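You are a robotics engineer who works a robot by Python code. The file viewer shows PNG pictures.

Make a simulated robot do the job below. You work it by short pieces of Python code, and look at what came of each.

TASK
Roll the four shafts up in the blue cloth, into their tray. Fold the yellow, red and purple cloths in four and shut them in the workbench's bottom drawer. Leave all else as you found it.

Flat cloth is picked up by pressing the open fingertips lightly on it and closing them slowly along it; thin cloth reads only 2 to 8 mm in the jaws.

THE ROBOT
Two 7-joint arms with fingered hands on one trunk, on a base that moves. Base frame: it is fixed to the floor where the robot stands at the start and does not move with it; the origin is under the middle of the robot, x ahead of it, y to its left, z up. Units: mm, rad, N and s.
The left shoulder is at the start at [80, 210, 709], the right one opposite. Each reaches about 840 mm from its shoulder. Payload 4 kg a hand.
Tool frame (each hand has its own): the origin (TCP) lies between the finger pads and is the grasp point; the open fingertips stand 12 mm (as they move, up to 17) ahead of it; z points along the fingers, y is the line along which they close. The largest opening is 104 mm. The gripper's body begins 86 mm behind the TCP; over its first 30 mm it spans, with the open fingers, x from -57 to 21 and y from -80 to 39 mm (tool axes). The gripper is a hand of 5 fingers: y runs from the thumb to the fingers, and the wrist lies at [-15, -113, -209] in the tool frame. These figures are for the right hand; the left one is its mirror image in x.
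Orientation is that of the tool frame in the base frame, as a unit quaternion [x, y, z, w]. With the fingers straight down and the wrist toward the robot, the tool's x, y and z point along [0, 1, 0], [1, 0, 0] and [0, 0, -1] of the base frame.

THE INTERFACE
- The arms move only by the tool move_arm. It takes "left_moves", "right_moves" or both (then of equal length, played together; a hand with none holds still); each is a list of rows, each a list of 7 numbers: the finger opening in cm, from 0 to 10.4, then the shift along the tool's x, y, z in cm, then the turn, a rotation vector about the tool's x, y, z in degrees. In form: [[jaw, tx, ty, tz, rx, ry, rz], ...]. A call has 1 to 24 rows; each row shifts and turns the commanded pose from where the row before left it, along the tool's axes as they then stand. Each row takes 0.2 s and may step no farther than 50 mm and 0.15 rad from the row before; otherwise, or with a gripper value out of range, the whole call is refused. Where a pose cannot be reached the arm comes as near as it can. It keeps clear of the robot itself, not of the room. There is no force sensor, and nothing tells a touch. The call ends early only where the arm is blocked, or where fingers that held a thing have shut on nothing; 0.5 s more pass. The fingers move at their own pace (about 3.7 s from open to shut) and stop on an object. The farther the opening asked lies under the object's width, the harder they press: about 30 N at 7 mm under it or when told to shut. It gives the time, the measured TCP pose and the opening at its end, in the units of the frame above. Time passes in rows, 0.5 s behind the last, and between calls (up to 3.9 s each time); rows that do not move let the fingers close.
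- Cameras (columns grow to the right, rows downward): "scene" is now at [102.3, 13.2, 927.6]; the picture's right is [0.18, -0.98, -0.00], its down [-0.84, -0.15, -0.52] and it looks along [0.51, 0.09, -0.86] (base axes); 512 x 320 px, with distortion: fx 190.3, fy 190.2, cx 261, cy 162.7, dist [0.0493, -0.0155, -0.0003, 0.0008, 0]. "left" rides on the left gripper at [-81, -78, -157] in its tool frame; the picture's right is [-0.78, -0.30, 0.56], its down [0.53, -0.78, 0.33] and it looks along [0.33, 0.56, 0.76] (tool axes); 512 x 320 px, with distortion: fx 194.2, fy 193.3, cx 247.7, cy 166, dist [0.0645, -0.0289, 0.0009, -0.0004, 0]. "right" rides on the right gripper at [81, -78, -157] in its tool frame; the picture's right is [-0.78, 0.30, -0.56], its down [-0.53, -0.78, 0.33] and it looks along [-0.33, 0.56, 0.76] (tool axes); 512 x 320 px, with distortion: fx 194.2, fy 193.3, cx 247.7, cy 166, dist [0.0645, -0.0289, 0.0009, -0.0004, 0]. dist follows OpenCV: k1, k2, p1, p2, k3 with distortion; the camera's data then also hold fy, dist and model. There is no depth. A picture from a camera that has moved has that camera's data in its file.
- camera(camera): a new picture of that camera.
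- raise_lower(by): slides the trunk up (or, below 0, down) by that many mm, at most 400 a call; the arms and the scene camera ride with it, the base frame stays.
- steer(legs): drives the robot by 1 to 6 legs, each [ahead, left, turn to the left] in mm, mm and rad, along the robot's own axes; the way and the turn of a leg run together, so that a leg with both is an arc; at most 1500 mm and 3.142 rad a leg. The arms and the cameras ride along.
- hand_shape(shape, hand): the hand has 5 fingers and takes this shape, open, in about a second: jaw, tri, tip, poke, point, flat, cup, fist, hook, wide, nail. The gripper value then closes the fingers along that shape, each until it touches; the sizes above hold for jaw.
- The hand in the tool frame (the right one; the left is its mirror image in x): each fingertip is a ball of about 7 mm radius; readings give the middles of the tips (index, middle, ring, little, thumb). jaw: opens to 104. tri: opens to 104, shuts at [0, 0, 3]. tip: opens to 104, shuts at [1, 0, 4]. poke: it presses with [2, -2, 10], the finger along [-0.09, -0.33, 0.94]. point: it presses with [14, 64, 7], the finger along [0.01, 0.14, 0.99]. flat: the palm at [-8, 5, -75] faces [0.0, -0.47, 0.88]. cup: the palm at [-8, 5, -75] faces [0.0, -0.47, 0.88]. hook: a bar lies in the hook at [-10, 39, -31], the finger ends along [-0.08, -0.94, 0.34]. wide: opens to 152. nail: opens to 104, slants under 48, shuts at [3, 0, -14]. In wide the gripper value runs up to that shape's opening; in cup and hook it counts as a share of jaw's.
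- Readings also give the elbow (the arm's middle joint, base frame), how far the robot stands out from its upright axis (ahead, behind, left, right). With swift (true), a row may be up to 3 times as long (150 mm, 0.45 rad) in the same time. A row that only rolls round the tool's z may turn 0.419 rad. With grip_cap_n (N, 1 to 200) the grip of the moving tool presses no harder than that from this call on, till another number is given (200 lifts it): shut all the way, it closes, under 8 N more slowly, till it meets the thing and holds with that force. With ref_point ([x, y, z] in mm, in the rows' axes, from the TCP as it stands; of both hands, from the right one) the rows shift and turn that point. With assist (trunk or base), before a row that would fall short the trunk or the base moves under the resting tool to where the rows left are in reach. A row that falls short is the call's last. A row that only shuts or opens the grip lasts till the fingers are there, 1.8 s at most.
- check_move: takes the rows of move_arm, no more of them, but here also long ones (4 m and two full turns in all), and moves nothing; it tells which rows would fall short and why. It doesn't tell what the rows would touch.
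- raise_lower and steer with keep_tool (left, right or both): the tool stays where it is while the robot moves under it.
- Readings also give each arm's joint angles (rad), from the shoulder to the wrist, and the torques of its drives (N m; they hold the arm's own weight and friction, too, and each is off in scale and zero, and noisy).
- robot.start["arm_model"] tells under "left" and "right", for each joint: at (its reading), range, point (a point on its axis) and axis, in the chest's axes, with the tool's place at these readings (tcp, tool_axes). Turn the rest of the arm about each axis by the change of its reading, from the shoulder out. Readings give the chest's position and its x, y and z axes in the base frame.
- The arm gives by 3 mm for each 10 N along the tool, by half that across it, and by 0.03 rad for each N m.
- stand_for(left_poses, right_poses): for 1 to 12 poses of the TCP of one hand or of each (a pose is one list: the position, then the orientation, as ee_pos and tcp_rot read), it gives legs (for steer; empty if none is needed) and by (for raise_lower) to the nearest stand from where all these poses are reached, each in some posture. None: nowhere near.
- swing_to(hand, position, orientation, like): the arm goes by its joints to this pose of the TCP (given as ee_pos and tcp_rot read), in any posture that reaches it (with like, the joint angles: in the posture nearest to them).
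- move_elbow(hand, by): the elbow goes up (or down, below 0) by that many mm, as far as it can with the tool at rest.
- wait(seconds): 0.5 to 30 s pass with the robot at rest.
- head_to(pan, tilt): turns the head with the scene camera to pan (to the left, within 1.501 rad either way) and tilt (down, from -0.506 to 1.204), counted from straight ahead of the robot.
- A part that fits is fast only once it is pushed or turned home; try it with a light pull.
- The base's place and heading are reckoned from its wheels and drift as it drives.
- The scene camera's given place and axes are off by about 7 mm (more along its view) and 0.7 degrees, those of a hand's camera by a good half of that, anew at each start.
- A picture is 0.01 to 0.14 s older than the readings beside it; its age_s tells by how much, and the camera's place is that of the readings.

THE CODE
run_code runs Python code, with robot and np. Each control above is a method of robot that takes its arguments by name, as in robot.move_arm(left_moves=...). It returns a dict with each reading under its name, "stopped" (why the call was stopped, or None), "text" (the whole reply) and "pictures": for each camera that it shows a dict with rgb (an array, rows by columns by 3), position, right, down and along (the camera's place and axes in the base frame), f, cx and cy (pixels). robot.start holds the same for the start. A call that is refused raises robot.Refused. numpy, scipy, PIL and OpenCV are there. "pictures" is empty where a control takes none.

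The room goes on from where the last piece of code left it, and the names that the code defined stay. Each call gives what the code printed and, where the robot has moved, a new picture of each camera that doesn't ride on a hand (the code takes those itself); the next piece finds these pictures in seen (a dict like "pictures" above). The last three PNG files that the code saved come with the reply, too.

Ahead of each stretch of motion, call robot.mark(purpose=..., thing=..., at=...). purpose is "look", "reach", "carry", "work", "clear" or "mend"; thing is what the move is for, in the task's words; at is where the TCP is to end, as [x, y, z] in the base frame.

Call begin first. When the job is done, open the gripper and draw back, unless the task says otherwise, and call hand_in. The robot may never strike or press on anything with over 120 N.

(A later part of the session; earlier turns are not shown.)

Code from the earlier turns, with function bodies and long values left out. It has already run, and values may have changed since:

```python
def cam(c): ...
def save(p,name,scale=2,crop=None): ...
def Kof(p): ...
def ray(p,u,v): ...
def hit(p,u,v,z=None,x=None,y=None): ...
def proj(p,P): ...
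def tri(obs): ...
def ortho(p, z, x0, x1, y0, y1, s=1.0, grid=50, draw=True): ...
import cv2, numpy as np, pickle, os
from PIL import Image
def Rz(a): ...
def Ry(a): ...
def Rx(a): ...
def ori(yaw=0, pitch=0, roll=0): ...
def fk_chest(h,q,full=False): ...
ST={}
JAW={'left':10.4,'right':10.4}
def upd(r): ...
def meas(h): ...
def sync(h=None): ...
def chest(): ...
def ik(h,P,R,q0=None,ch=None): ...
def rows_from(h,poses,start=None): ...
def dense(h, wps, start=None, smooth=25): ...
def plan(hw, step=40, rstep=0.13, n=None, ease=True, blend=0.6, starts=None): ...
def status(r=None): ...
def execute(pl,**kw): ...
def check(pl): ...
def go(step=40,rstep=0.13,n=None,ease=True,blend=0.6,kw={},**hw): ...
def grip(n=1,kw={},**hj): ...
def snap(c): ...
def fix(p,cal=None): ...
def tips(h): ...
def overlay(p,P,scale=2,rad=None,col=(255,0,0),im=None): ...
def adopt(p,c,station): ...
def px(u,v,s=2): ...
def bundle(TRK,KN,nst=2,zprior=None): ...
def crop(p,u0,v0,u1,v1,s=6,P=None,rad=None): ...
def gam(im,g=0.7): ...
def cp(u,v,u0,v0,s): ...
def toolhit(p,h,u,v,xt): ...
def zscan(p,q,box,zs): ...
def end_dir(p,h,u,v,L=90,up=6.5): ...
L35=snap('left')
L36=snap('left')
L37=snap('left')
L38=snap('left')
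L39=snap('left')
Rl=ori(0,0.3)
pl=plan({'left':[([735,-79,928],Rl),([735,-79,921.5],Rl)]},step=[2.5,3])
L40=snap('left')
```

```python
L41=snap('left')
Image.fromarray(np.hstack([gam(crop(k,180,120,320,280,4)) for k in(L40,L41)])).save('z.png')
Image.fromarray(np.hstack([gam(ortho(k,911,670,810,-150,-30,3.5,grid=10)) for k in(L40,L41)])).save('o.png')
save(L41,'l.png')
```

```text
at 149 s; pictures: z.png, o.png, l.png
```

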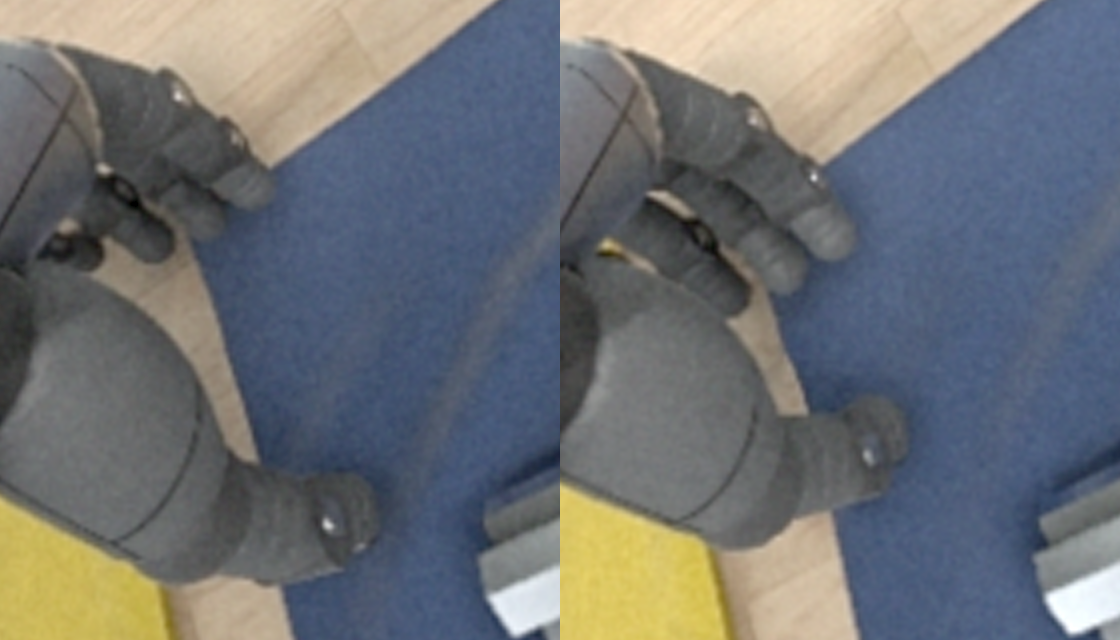

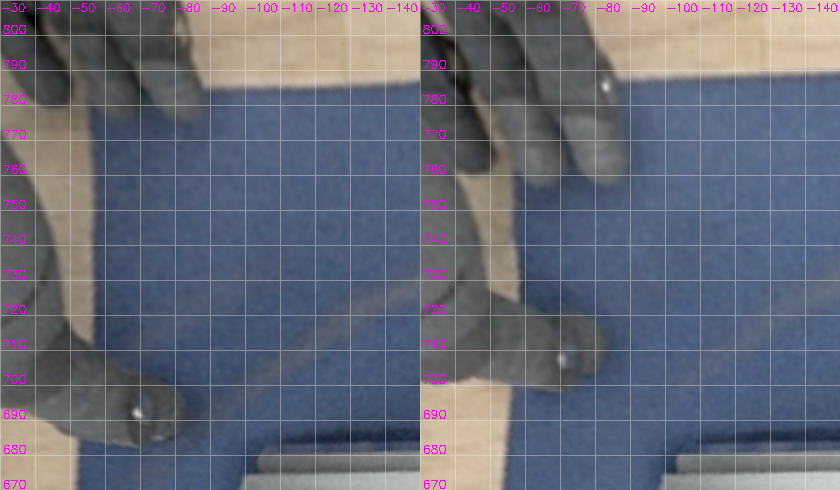

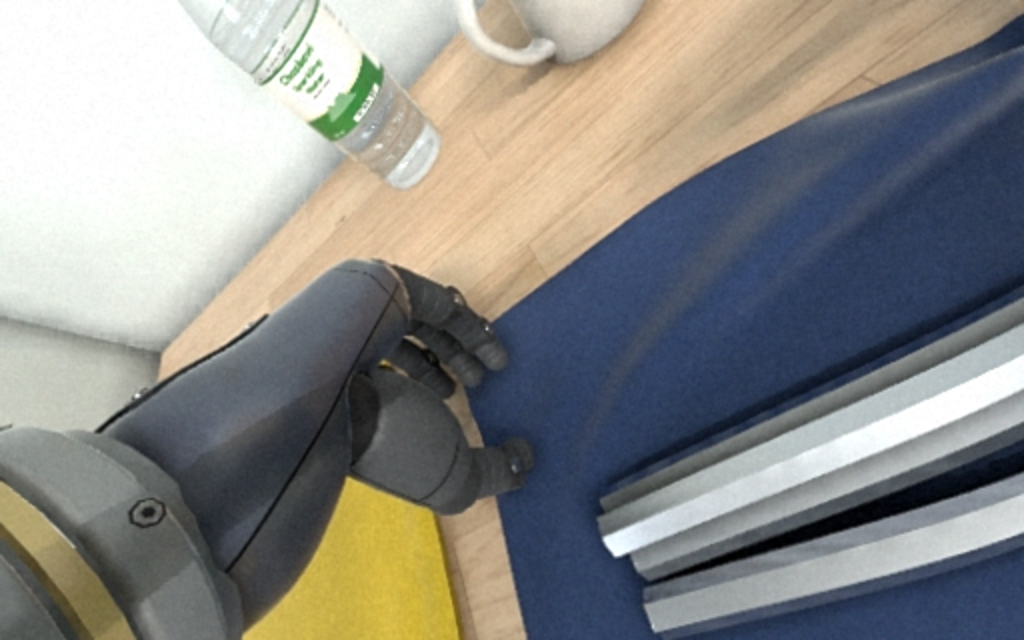

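```python
robot.mark(purpose="mend", thing="blue cloth's far left corner", at=[737,-79,926])
Rl=ori(0,6);sp=np.sin(np.radians(6))
def zl(j): return 923.2+(j*5+7)*sp-3.2
go(left=[([735,-79,930],ori(0,2),3.5),([737,-79,934],Rl,7.2),([737,-79,zl(7.2)],Rl,7.2)],step=[4,1.2,4],blend=0.3)
print(tips('left'),ST['left_joint torques'])
L42=snap('left')
robot.mark(purpose="work", thing="pinch the blue cloth's far left corner", at=[737,-79,922])
try: execute({'left':[(np.array([737,-79,zl(j)]),Rl,j) for j in np.linspace(6.8,3.2,10)]})
except RuntimeError: pass
print(tips('left'),ST['left_joint torques'])
L43=snap('left')
Image.fromarray(np.hstack([gam(crop(k,180,120,320,280,4)) for k in(L42,L43)])).save('z.png')
Image.fromarray(np.hstack([gam(ortho(k,911,670,810,-150,-30,3.5,grid=10)) for k in(L42,L43)])).save('o.png')
```

```text
t=151.7 | L [737.7 -79.2 926.9] w=71.6 err [ 0.7 -0.2  2.4] 0.5deg | R [ 743.8 -330.8  920.4] w=6.5 err [-1.2  1.2  0.9] 0.2deg 
[[779.547 -85.165 919.111]
 [779.092 -68.067 918.781]
 [779.812 -50.947 923.258]
 [782.998 -36.095 934.437]
 [694.314 -79.465 928.134]] [-0.83, 14.21, -0.26, 6.27, -0.09, 0.28, 0.16]
t=155.5 | L [737.9 -79.4 924.9] w=32.0 err [ 0.9 -0.4  2.5] 0.5deg | R [ 744.  -330.8  920.4] w=6.5 err [-1.   1.2  0.9] 0.2deg 
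[[759.316 -85.491 918.811]
 [760.055 -67.991 918.361]
 [760.905 -51.274 922.124]
 [763.791 -36.418 934.337]
 [714.02  -79.441 924.224]] [-0.72, 13.23, 0.01, 5.96, -0.02, 0.16, 0.04]
at 156 s; pictures: scene, z.png, o.png
```

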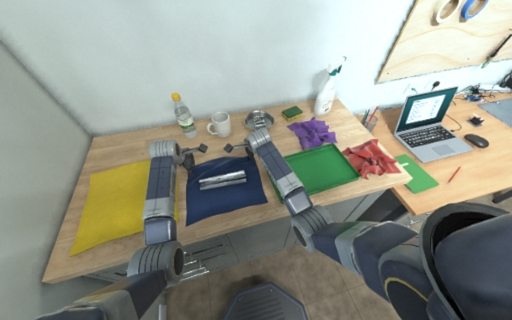

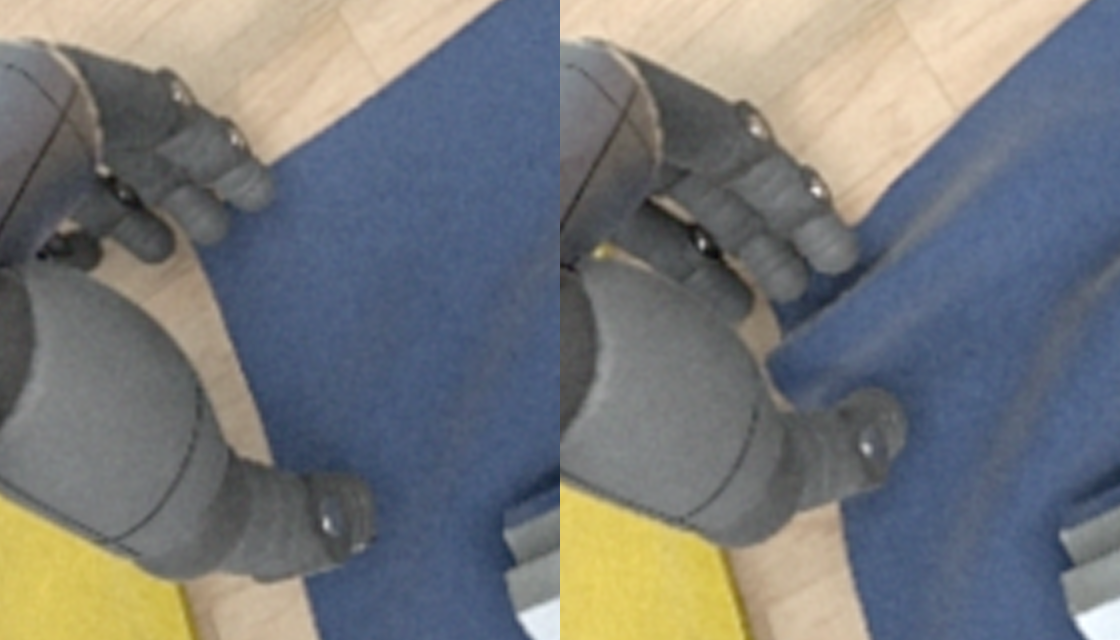

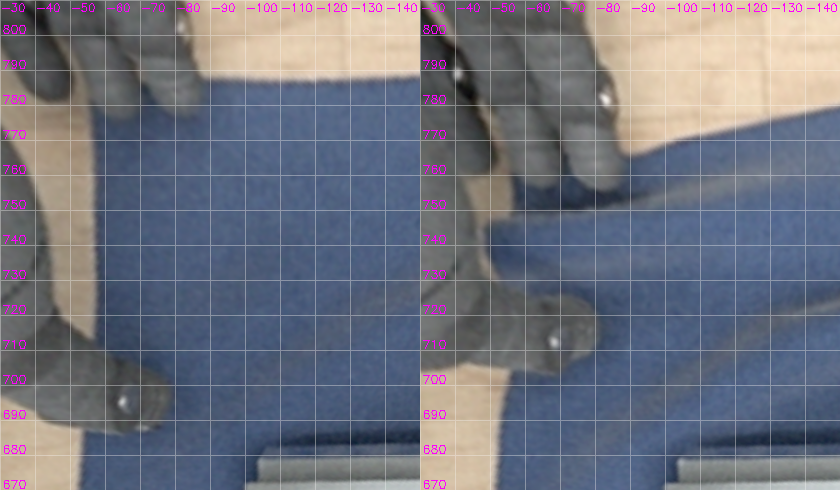

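```python
try: execute({'left':[(np.array([737,-79,zl(j)]),Rl,j) for j in list(np.linspace(2.8,0,7))+[0]]},grip_cap_n=25)
except RuntimeError: pass
print(tips('left'),ST['left_joint torques'])
L44=snap('left');save(L44,'l.png')
Image.fromarray(gam(crop(L44,180,120,320,280,5))).save('z.png')
```

```text
t=161.6 | L [737.2 -78.7 924. ] w=4.3 err [0.2 0.3 3.3] 0.5deg | R [ 743.8 -330.8  920.5] w=6.5 err [-1.2  1.2  1. ] 0.2deg 
[[747.495 -86.609 919.305]
 [743.044 -67.805 921.247]
 [742.099 -50.402 922.044]
 [746.175 -35.823 934.921]
 [736.417 -80.7   924.19 ]] [-0.99, 13.43, -0.27, 5.76, 0.08, 0.17, 0.07]
at 162 s; pictures: scene, l.png, z.png
```

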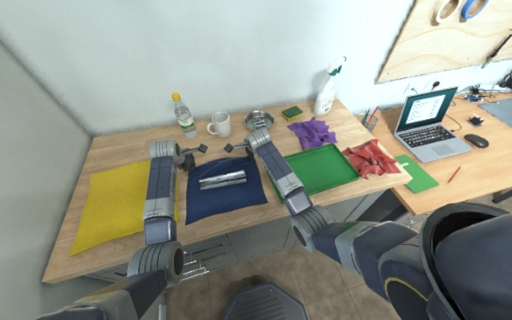

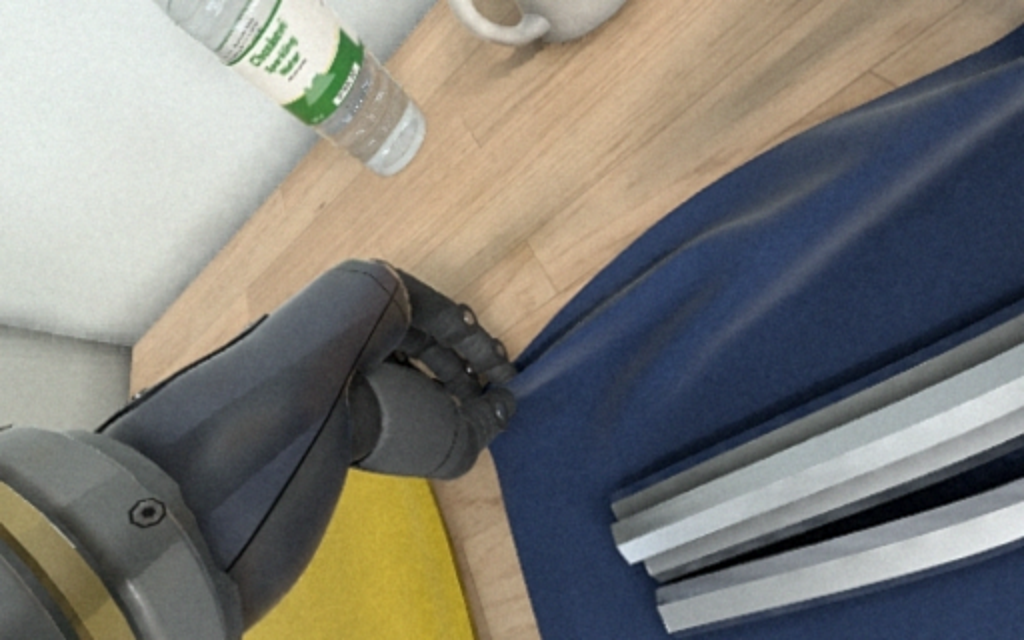

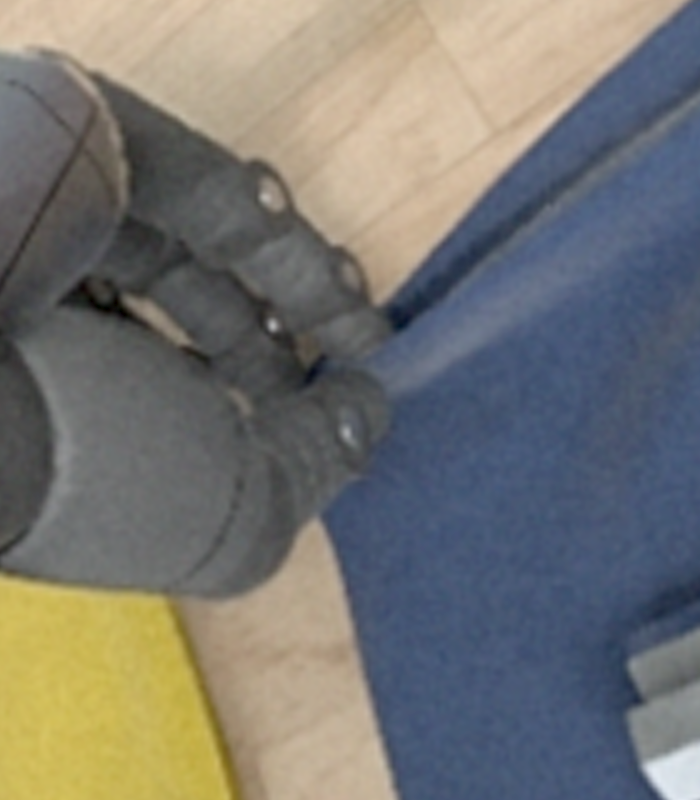

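```python
robot.mark(purpose="work", thing="fold the blue cloth's edge over the shafts", at=[634,-330,940])
arc=[(728,942,0),(702,963,-8),(673,972,-16),(647,961,-24),(635,942,-30)]
pl=plan({'left':[([x-3,-79,z],ori(0,p+(3 if i==0 else 0)),0) for i,(x,z,p) in enumerate(arc)],'right':[([x,-331,z-1],ori(0,p),0) for x,z,p in arc]},step=11,rstep=0.08)
check(pl)
pl1={h:o[:len(o)//2+1] for h,o in pl.items()};pl2={h:o[len(o)//2+1:] for h,o in pl.items()}
execute(pl)
L45=snap('left');R45=snap('right');A=snap('scene')
save(L45,'l.png');save(R45,'r.png')
Image.fromarray(gam(crop(A,170,135,290,235,8))).save('z.png')
```

```text
14 rows; every row is in reach
left fingertips at the last pose, as now bent (base frame): [[643.0, -87.0, 944.0], [638.0, -68.0, 944.0], [636.0, -51.0, 944.0], [631.0, -36.0, 956.0], [630.0, -81.0, 942.0]]
right fingertips at the last pose, as now bent (base frame): [[640.0, -328.0, 942.0], [602.0, -338.0, 991.0], [598.0, -355.0, 997.0], [595.0, -367.0, 1000.0], [631.0, -333.0, 938.0]]
t=165.0 | L [631.3 -78.8 941.8] w=1.8 err [-0.7  0.2 -0.2] 0.2deg | R [ 634.6 -329.5  941.4] w=5.0 err [-0.4  1.5  0.4] 0.2deg
at 165 s; pictures: scene, l.png, r.png, z.png
```

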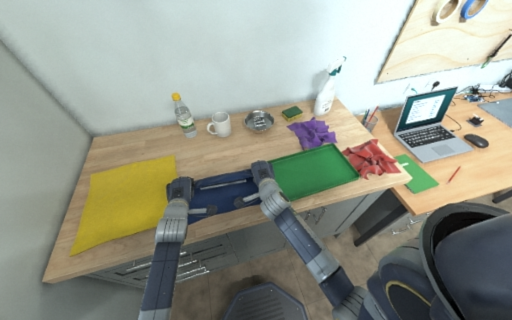

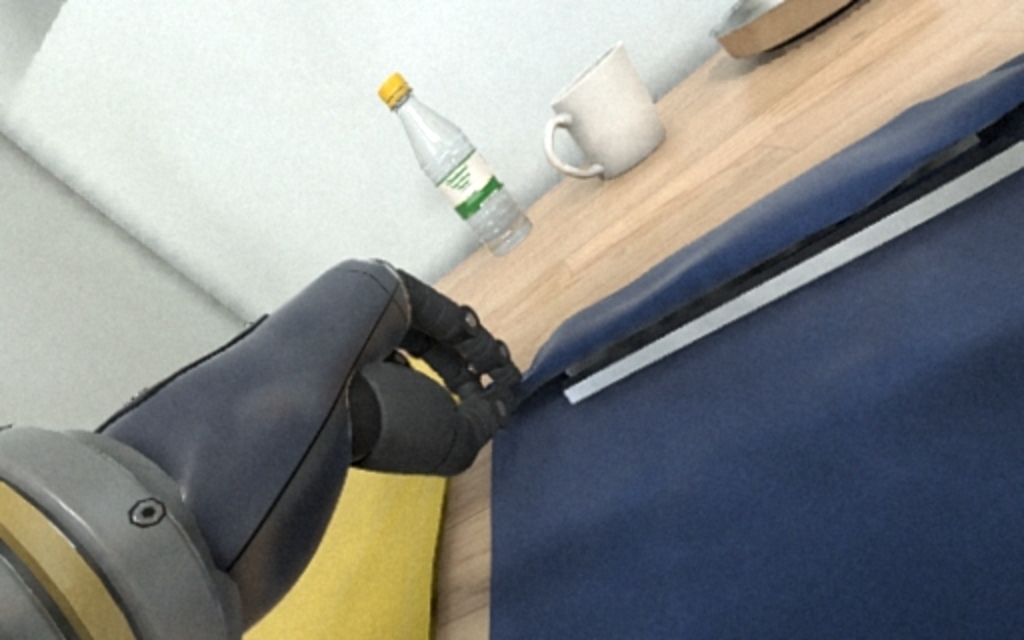

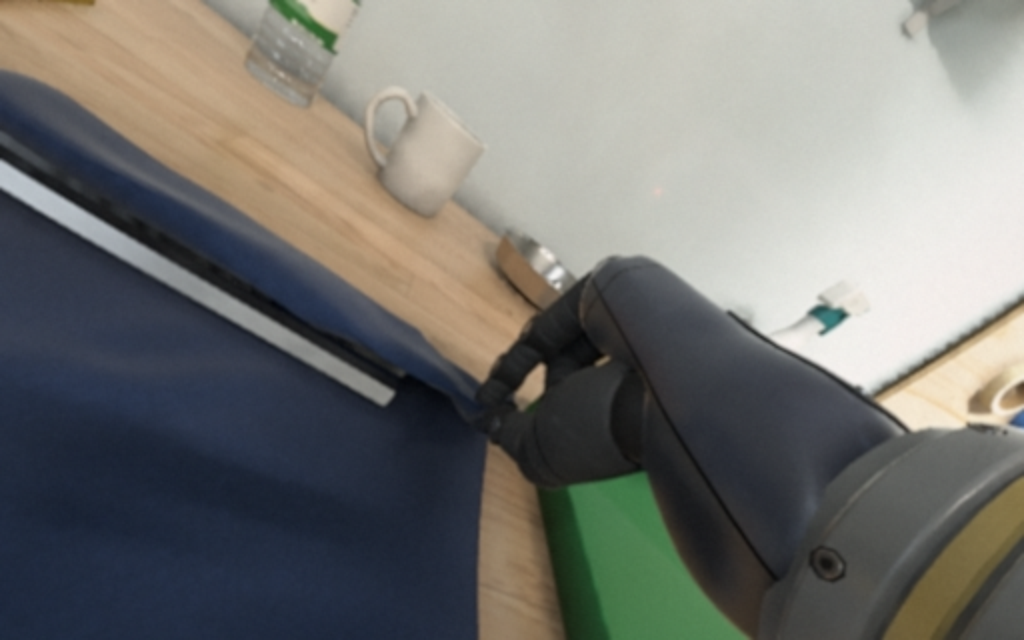

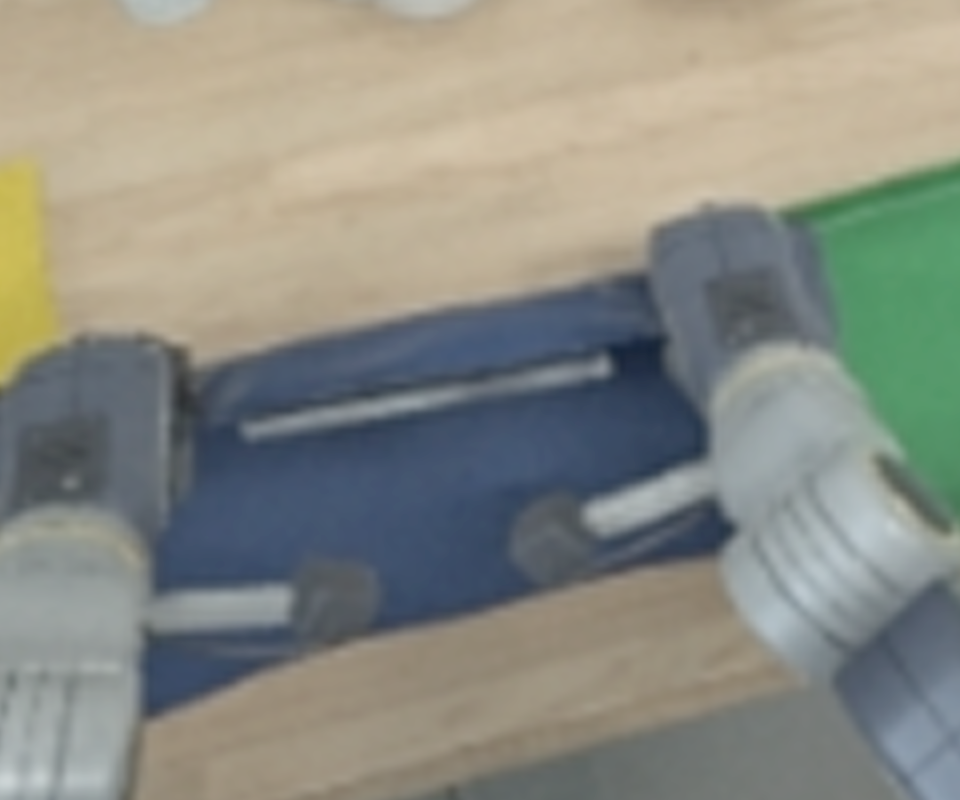

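```python
def lift(im,g=0.5):
    im=im.astype(np.float32)/255;return (255*np.clip(im**g*1.15,0,1)).astype(np.uint8)
Image.fromarray(lift(crop(L45,240,10,512,230,4))).save('l.png')
Image.fromarray(lift(crop(R45,0,20,272,240,4))).save('r.png')
Image.fromarray(lift(ortho(A,935,560,730,-370,-30,3,grid=20))).save('o.png')
print(L45['position'],R45['position'])
```

```text
[ 485.381 -160.149 1039.814] [ 488.528 -248.775 1038.746]
at 165 s; pictures: l.png, r.png, o.png
```

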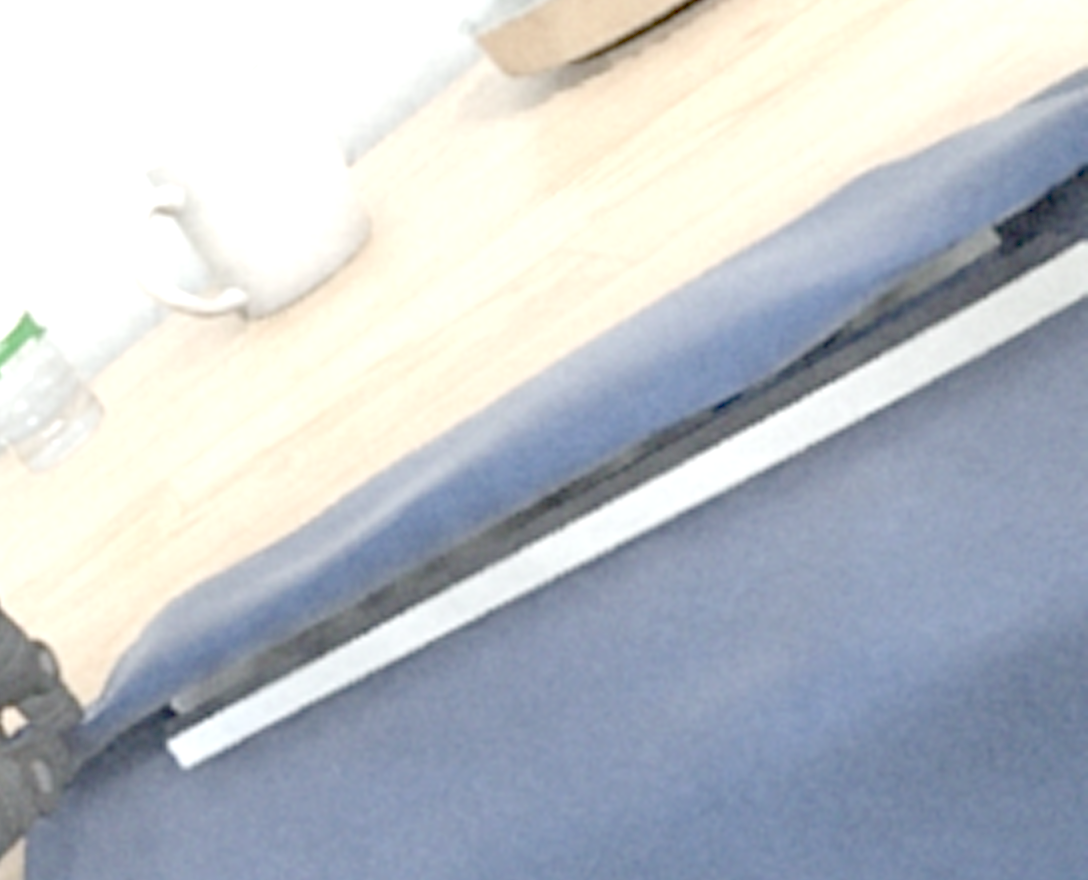

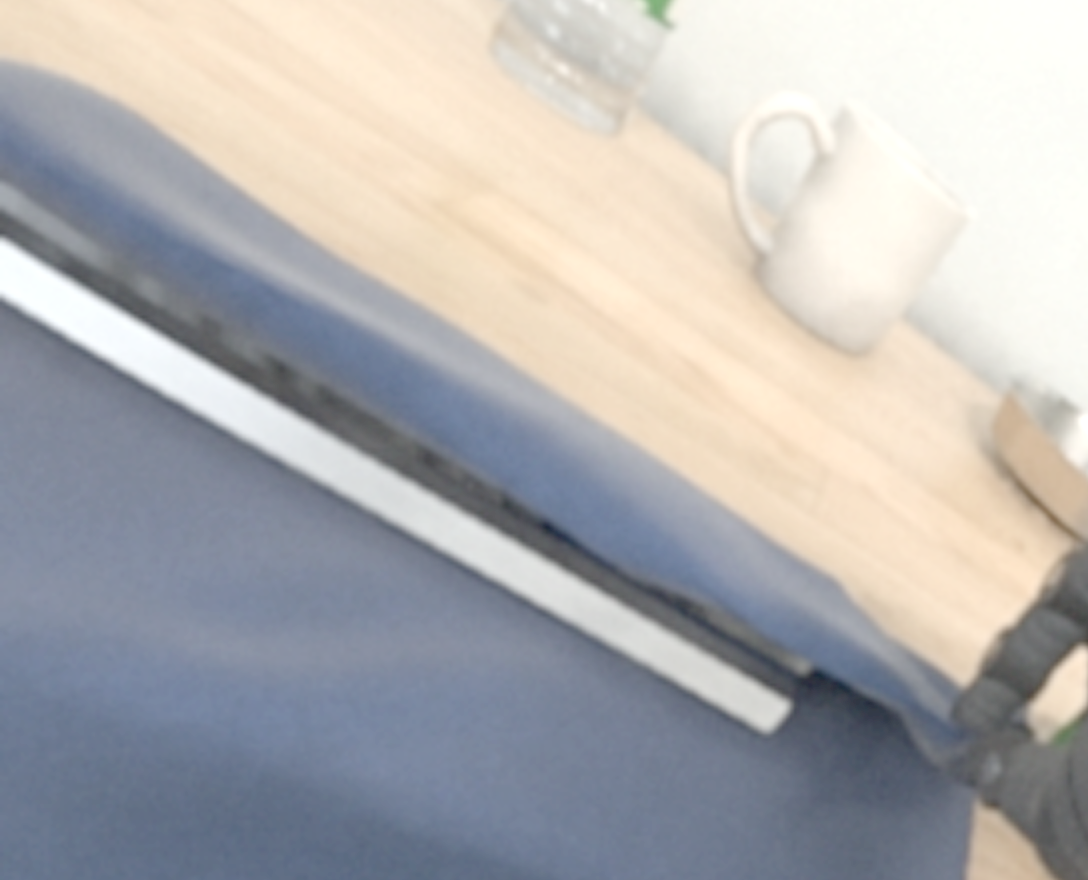

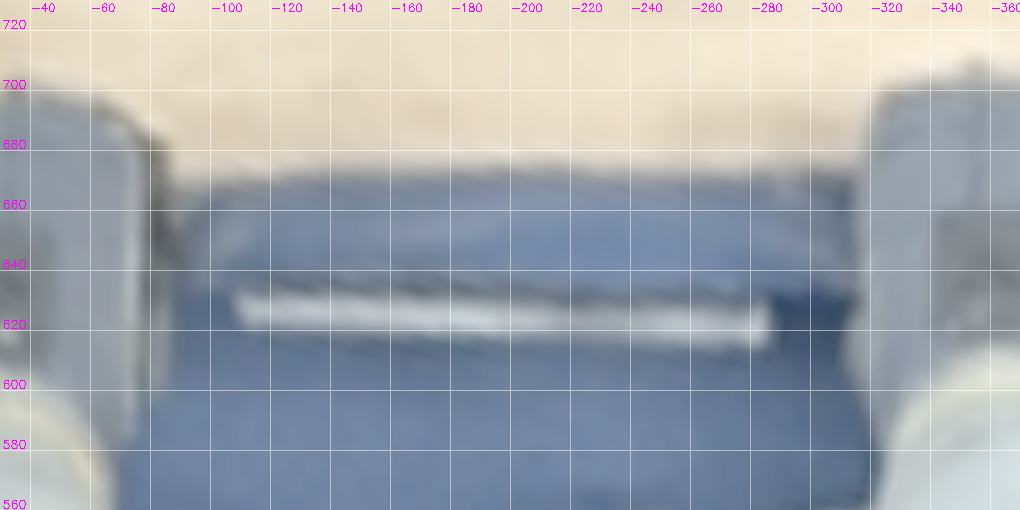

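```python
Rq=ori(0,-30)
robot.mark(purpose="work", thing="fold the blue cloth's edge over the shafts", at=[625,-330,934])
go(left=[([622,-79,935],Rq)],right=[([626,-331,934],Rq)],n=3,ease=False)
robot.mark(purpose="clear", thing="blue cloth's edge", at=[590,-335,965])
go(left=[([617,-79,938],Rq,2.4),([598,-77,947],Rq,3.4),([588,-75,968],Rq,4)],right=[([621,-331,937],Rq,2.4),([602,-333,946],Rq,3.4),([592,-335,968],Rq,4)],step=[2,9,14])
L46=snap('left');R46=snap('right');A=snap('scene')
Image.fromarray(lift(crop(L46,200,10,512,260,3.5),0.6)).save('l.png')
Image.fromarray(lift(crop(R46,0,20,312,270,3.5),0.6)).save('r.png')
Image.fromarray(lift(ortho(A,925,500,730,-380,-20,3,grid=20),0.6)).save('o.png')
```

```text
t=166.0 | L [620.9 -78.9 935.5] w=1.8 err [-1.1  0.1  0.5] 0.2deg | R [ 625.1 -329.6  934.5] w=5.0 err [-0.9  1.4  0.5] 0.3deg 
t=168.0 | L [587.  -74.5 968.1] w=38.9 err [-1.   0.5  0.1] 0.2deg | R [ 591.3 -333.4  968.6] w=38.5 err [-0.7  1.6  0.6] 0.2deg
at 168 s; pictures: scene, l.png, r.png, o.png
```

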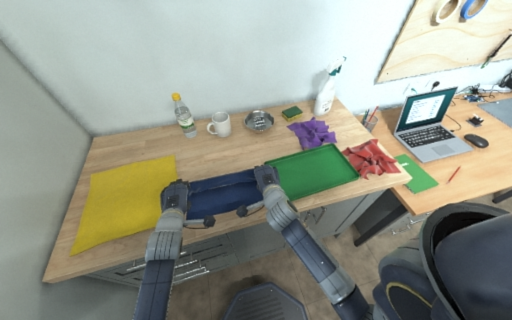

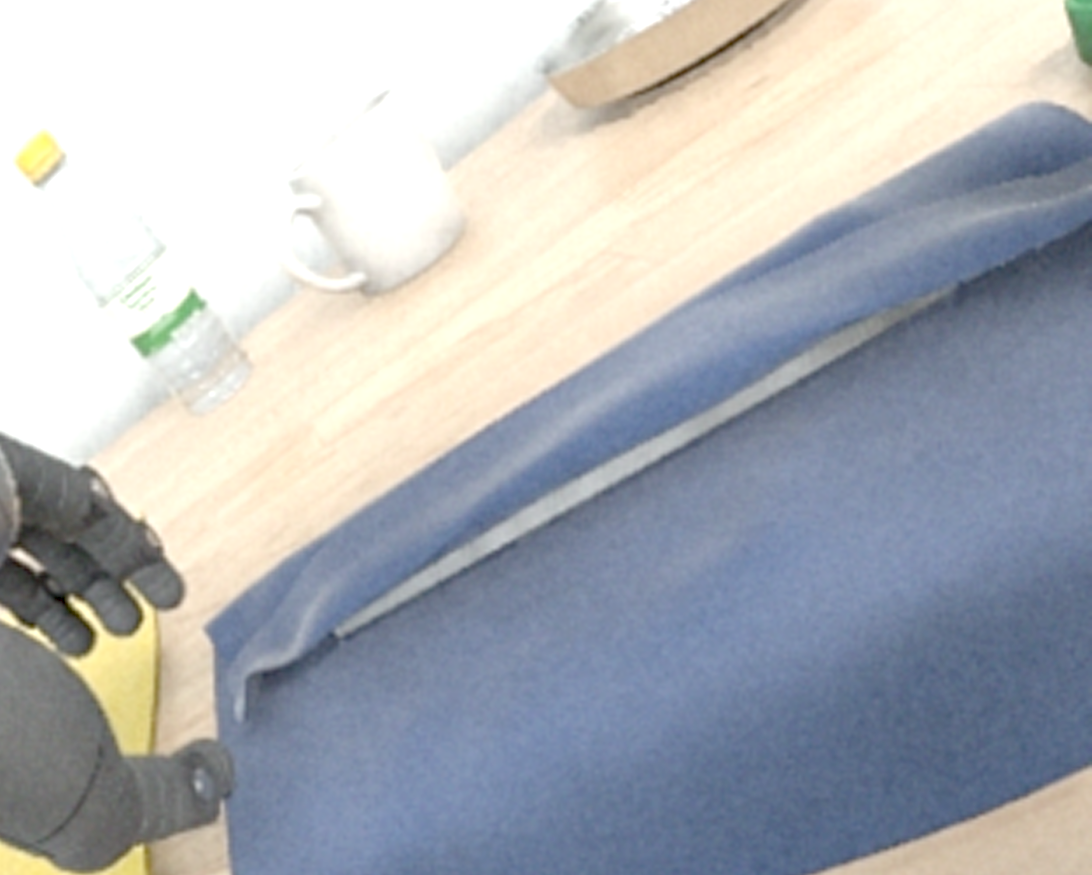

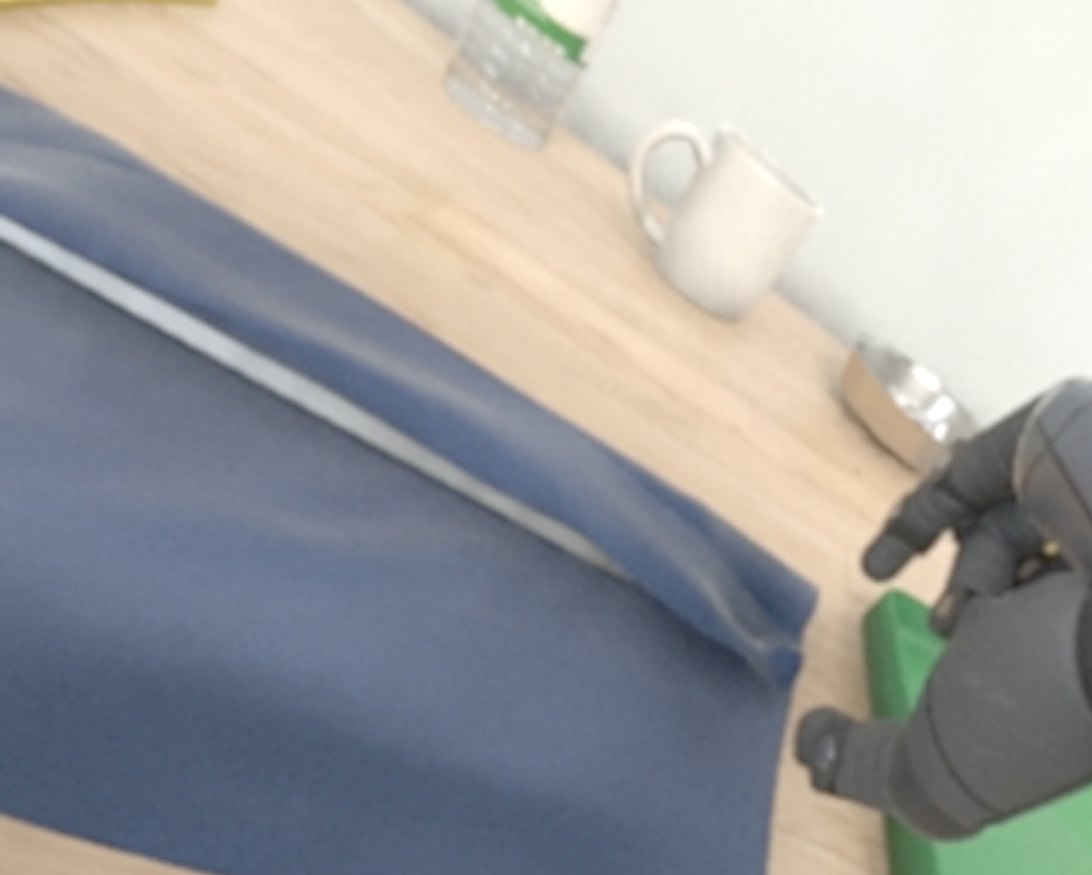

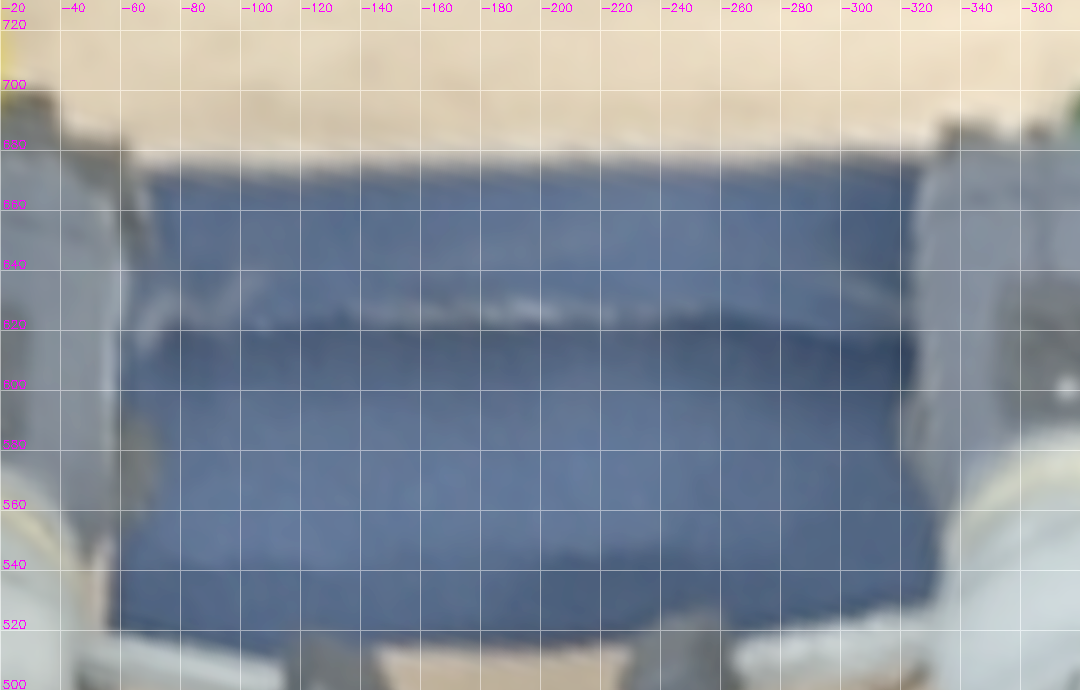

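```python
robot.mark(purpose="reach", thing="bundle in the blue cloth, to roll it", at=[665,-200,930])
go(left=[([575,-30,985],ori(-15,-30),4),([570,55,985],ori(-35,-30),4)],right=[([610,-300,985],ori(5,-29),4),([640,-215,975],ori(10,-28),4)],step=35)
upd(robot.hand_shape(shape='flat',hand='right'));JAW['right']=ST['right_gripper_width']/10
print(ST['right_fingertips'],ST['right_gripper_width'])
n=np.array([0,-0.47,0.88]);f=np.array([0,0.88,0.47])
T=np.array(ST['right_fingertips'])-[-8,5,-75];print('along',T@f,'below palm',T@n,'side',T[:,0])
L47=snap('left');R47=snap('right');save(L47,'l.png');save(R47,'r.png')
```

```text
t=170.5 | L [569.9  55.5 984.5] w=38.9 err [-0.1  0.5 -0.5] 0.2deg | R [ 640.2 -213.8  975.3] w=38.5 err [0.2 1.2 0.3] 0.3deg 
[[11.7, 93.4, -21.0], [-11.5, 104.1, -17.8], [-31.4, 89.9, -17.2], [-52.3, 67.4, -28.1], [44.3, 55.2, -47.0]] 96.1
along [103.172 114.092 101.878  76.955  57.336] below palm [ 5.972  3.759 10.961 11.944  1.046] side [ 19.7  -3.5 -23.4 -44.3  52.3]
at 171 s; pictures: scene, l.png, r.png
```

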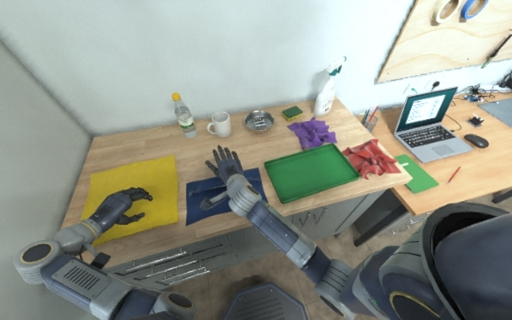

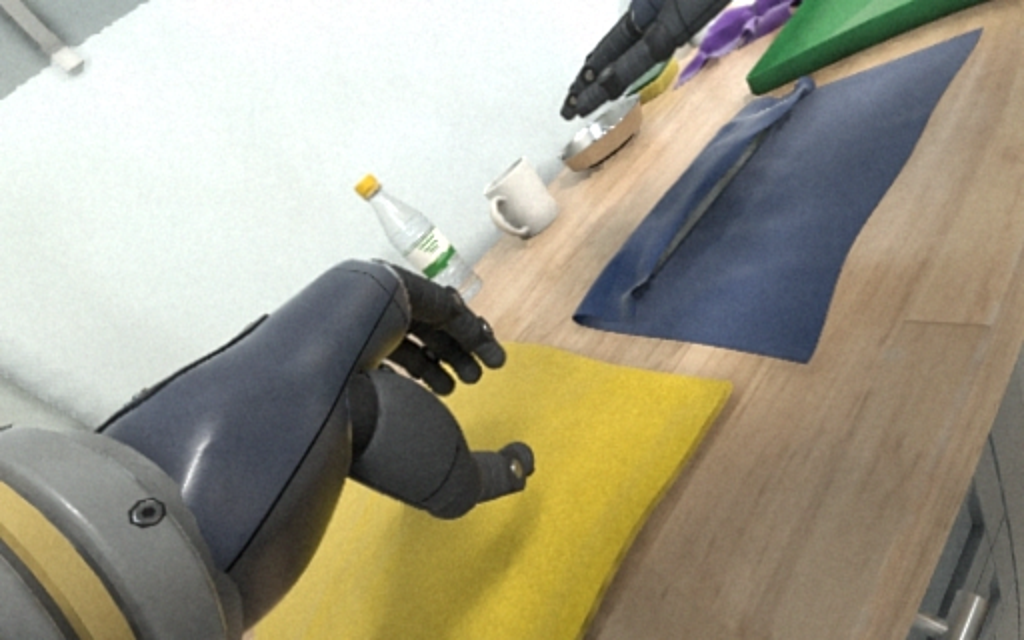

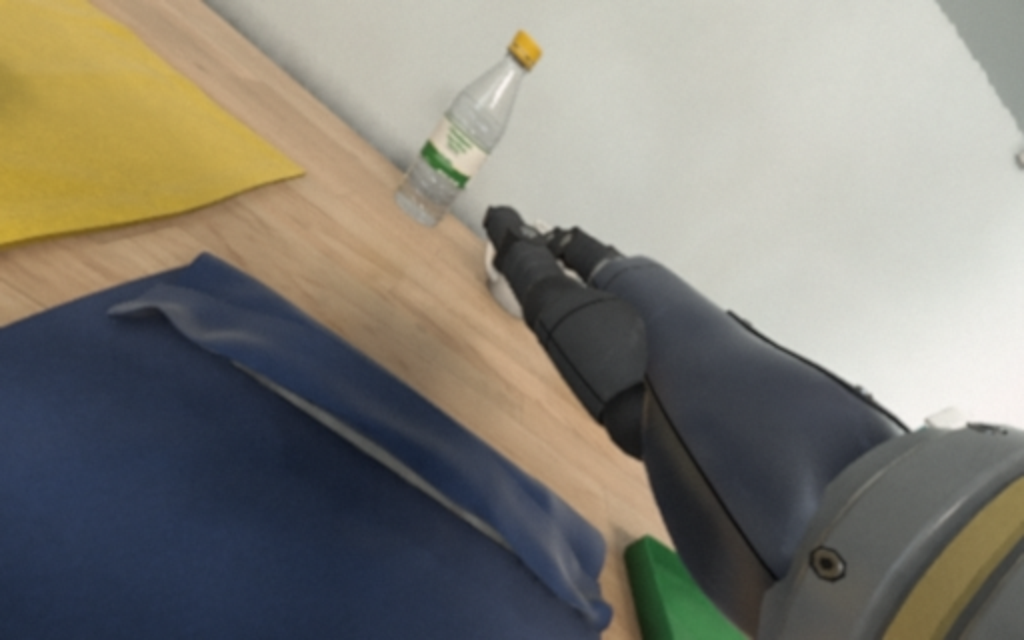

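```python
Image.fromarray(lift(crop(R47,40,115,180,230,7),0.55)).save('z.png')
Image.fromarray(lift(crop(R47,190,205,320,320,7),0.55)).save('z2.png')
Image.fromarray(lift(crop(L47,280,30,420,180,7),0.75)).save('l.png')
print(R47['position'],L47['position'])
```

```text
[ 485.69  -158.061 1076.526] [ 403.027   72.512 1082.513]
at 171 s; pictures: z.png, z2.png, l.png
```

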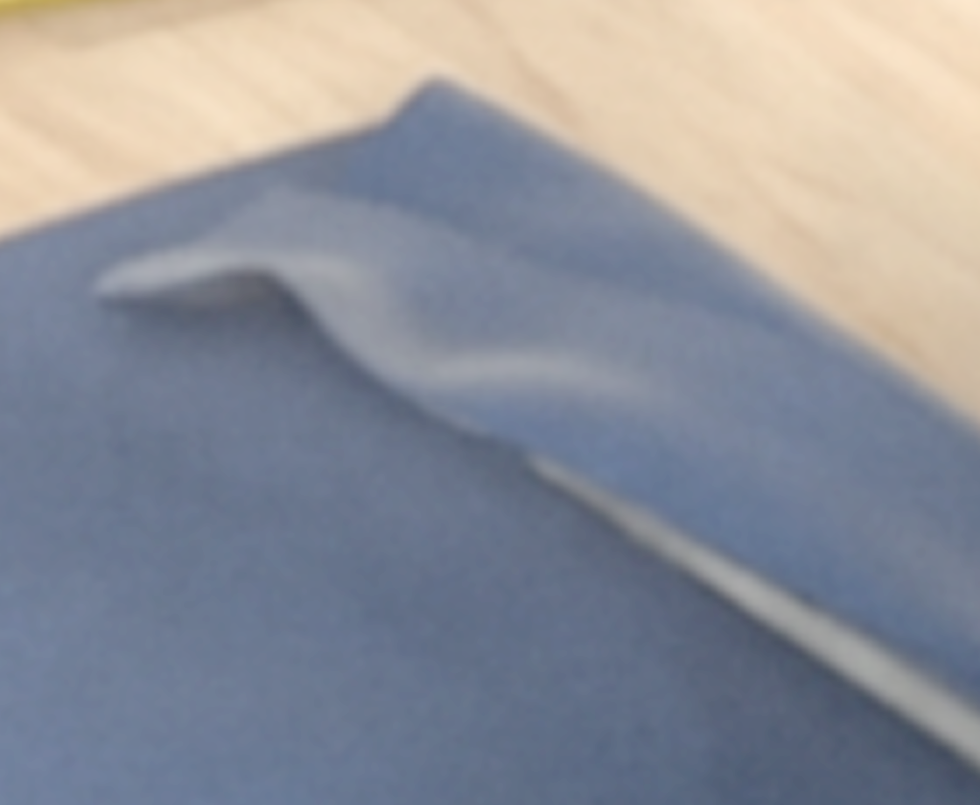

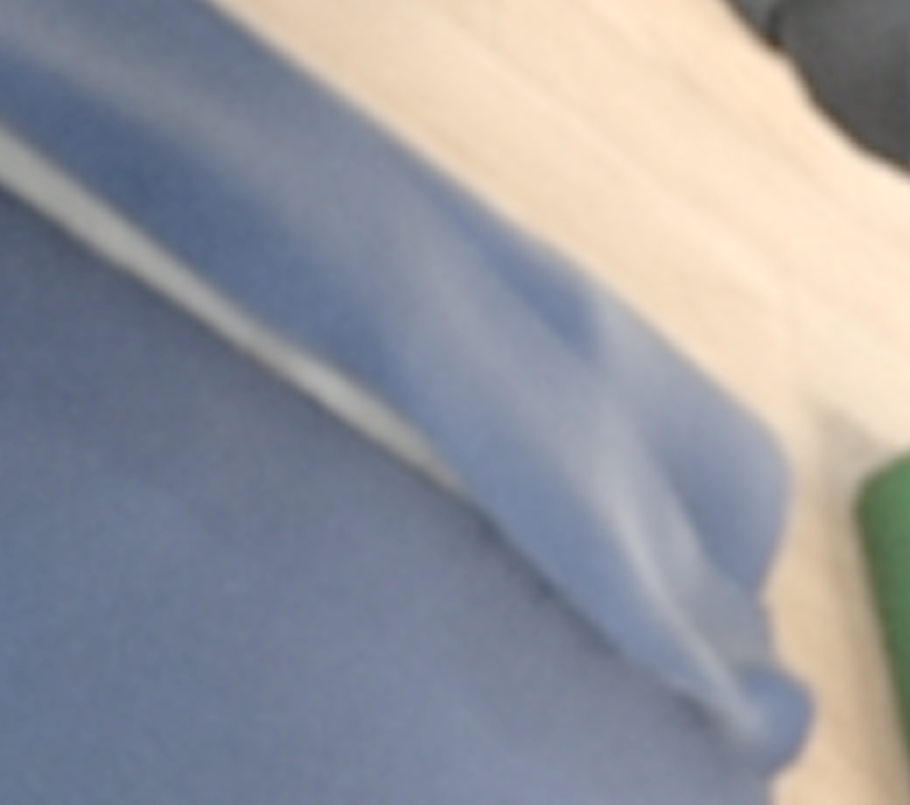

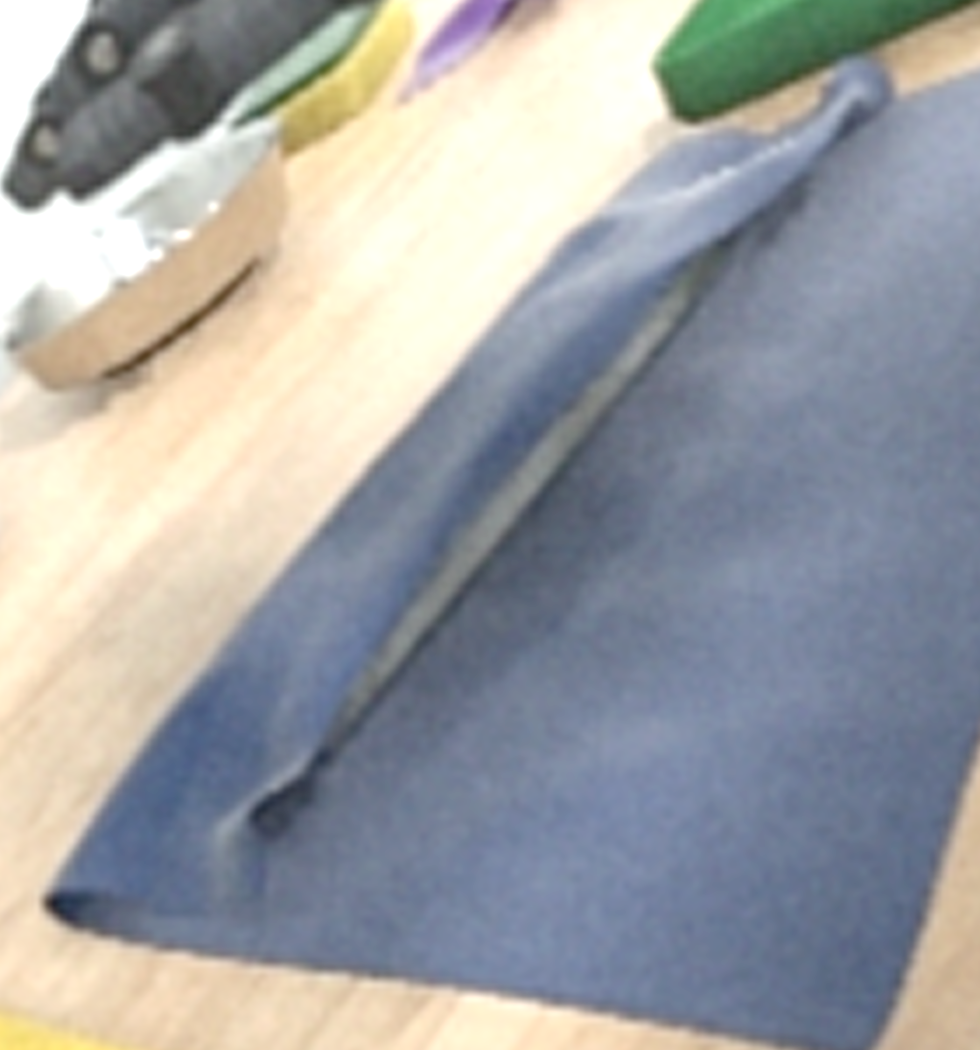

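```python
def pad(a,d=None): return np.array([-8,5,-75.])+a*f+((6+0.08*a) if d is None else d)*n
Rf=ori(10,-33,-4)
def tcp_for(P,R,c): return np.array(P,float)-R@c
P0=tcp_for([660,-197,940],Rf,pad(35));print(P0,(np.array(ST['right_fingertips'])@Rf.T+P0))
check(plan({'right':[(P0,Rf),(P0+[-130,0,-6],Rf),(P0+[-180,0,-6],Rf)]},step=20))
robot.mark(purpose="reach", thing="bundle in the blue cloth, to roll it", at=list(P0))
go(right=[(P0+[0,0,20],Rf),(P0+[0,0,-2],Rf)],step=[25,7])
print(ST['right_joint torques'],tips('right'))
L48=snap('left');R48=snap('right');save(R48,'r.png')
Image.fromarray(lift(crop(L48,280,30,440,180,7),0.75)).save('l.png')
```

```text
[ 660.561 -192.396  879.781] [[ 724.623 -167.761  947.535]
 [ 738.362 -189.066  952.043]
 [ 729.665 -210.8    944.971]
 [ 707.956 -235.026  943.058]
 [ 674.419 -141.75   946.575]]
16 rows; every row is in reach
right fingertips at the last pose, as now bent (base frame): [[543.0, -168.0, 942.0], [557.0, -188.0, 946.0], [549.0, -210.0, 939.0], [527.0, -235.0, 937.0], [493.0, -141.0, 940.0]]
t=173.6 | L [569.8  55.7 984.4] w=38.9 err [-0.2  0.7 -0.6] 0.2deg | R [ 659.8 -191.4  877.1] w=0.0 err [-0.8  1.  -0.7] 0.1deg 
[-0.33, 8.62, 0.27, 6.55, -0.62, 0.15, -0.02] [[ 723.795 -166.704  949.078]
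 [ 738.289 -186.482  951.709]
 [ 730.939 -210.85   951.944]
 [ 709.962 -235.694  952.199]
 [ 675.782 -145.006  944.747]]
at 174 s; pictures: scene, r.png, l.png
```

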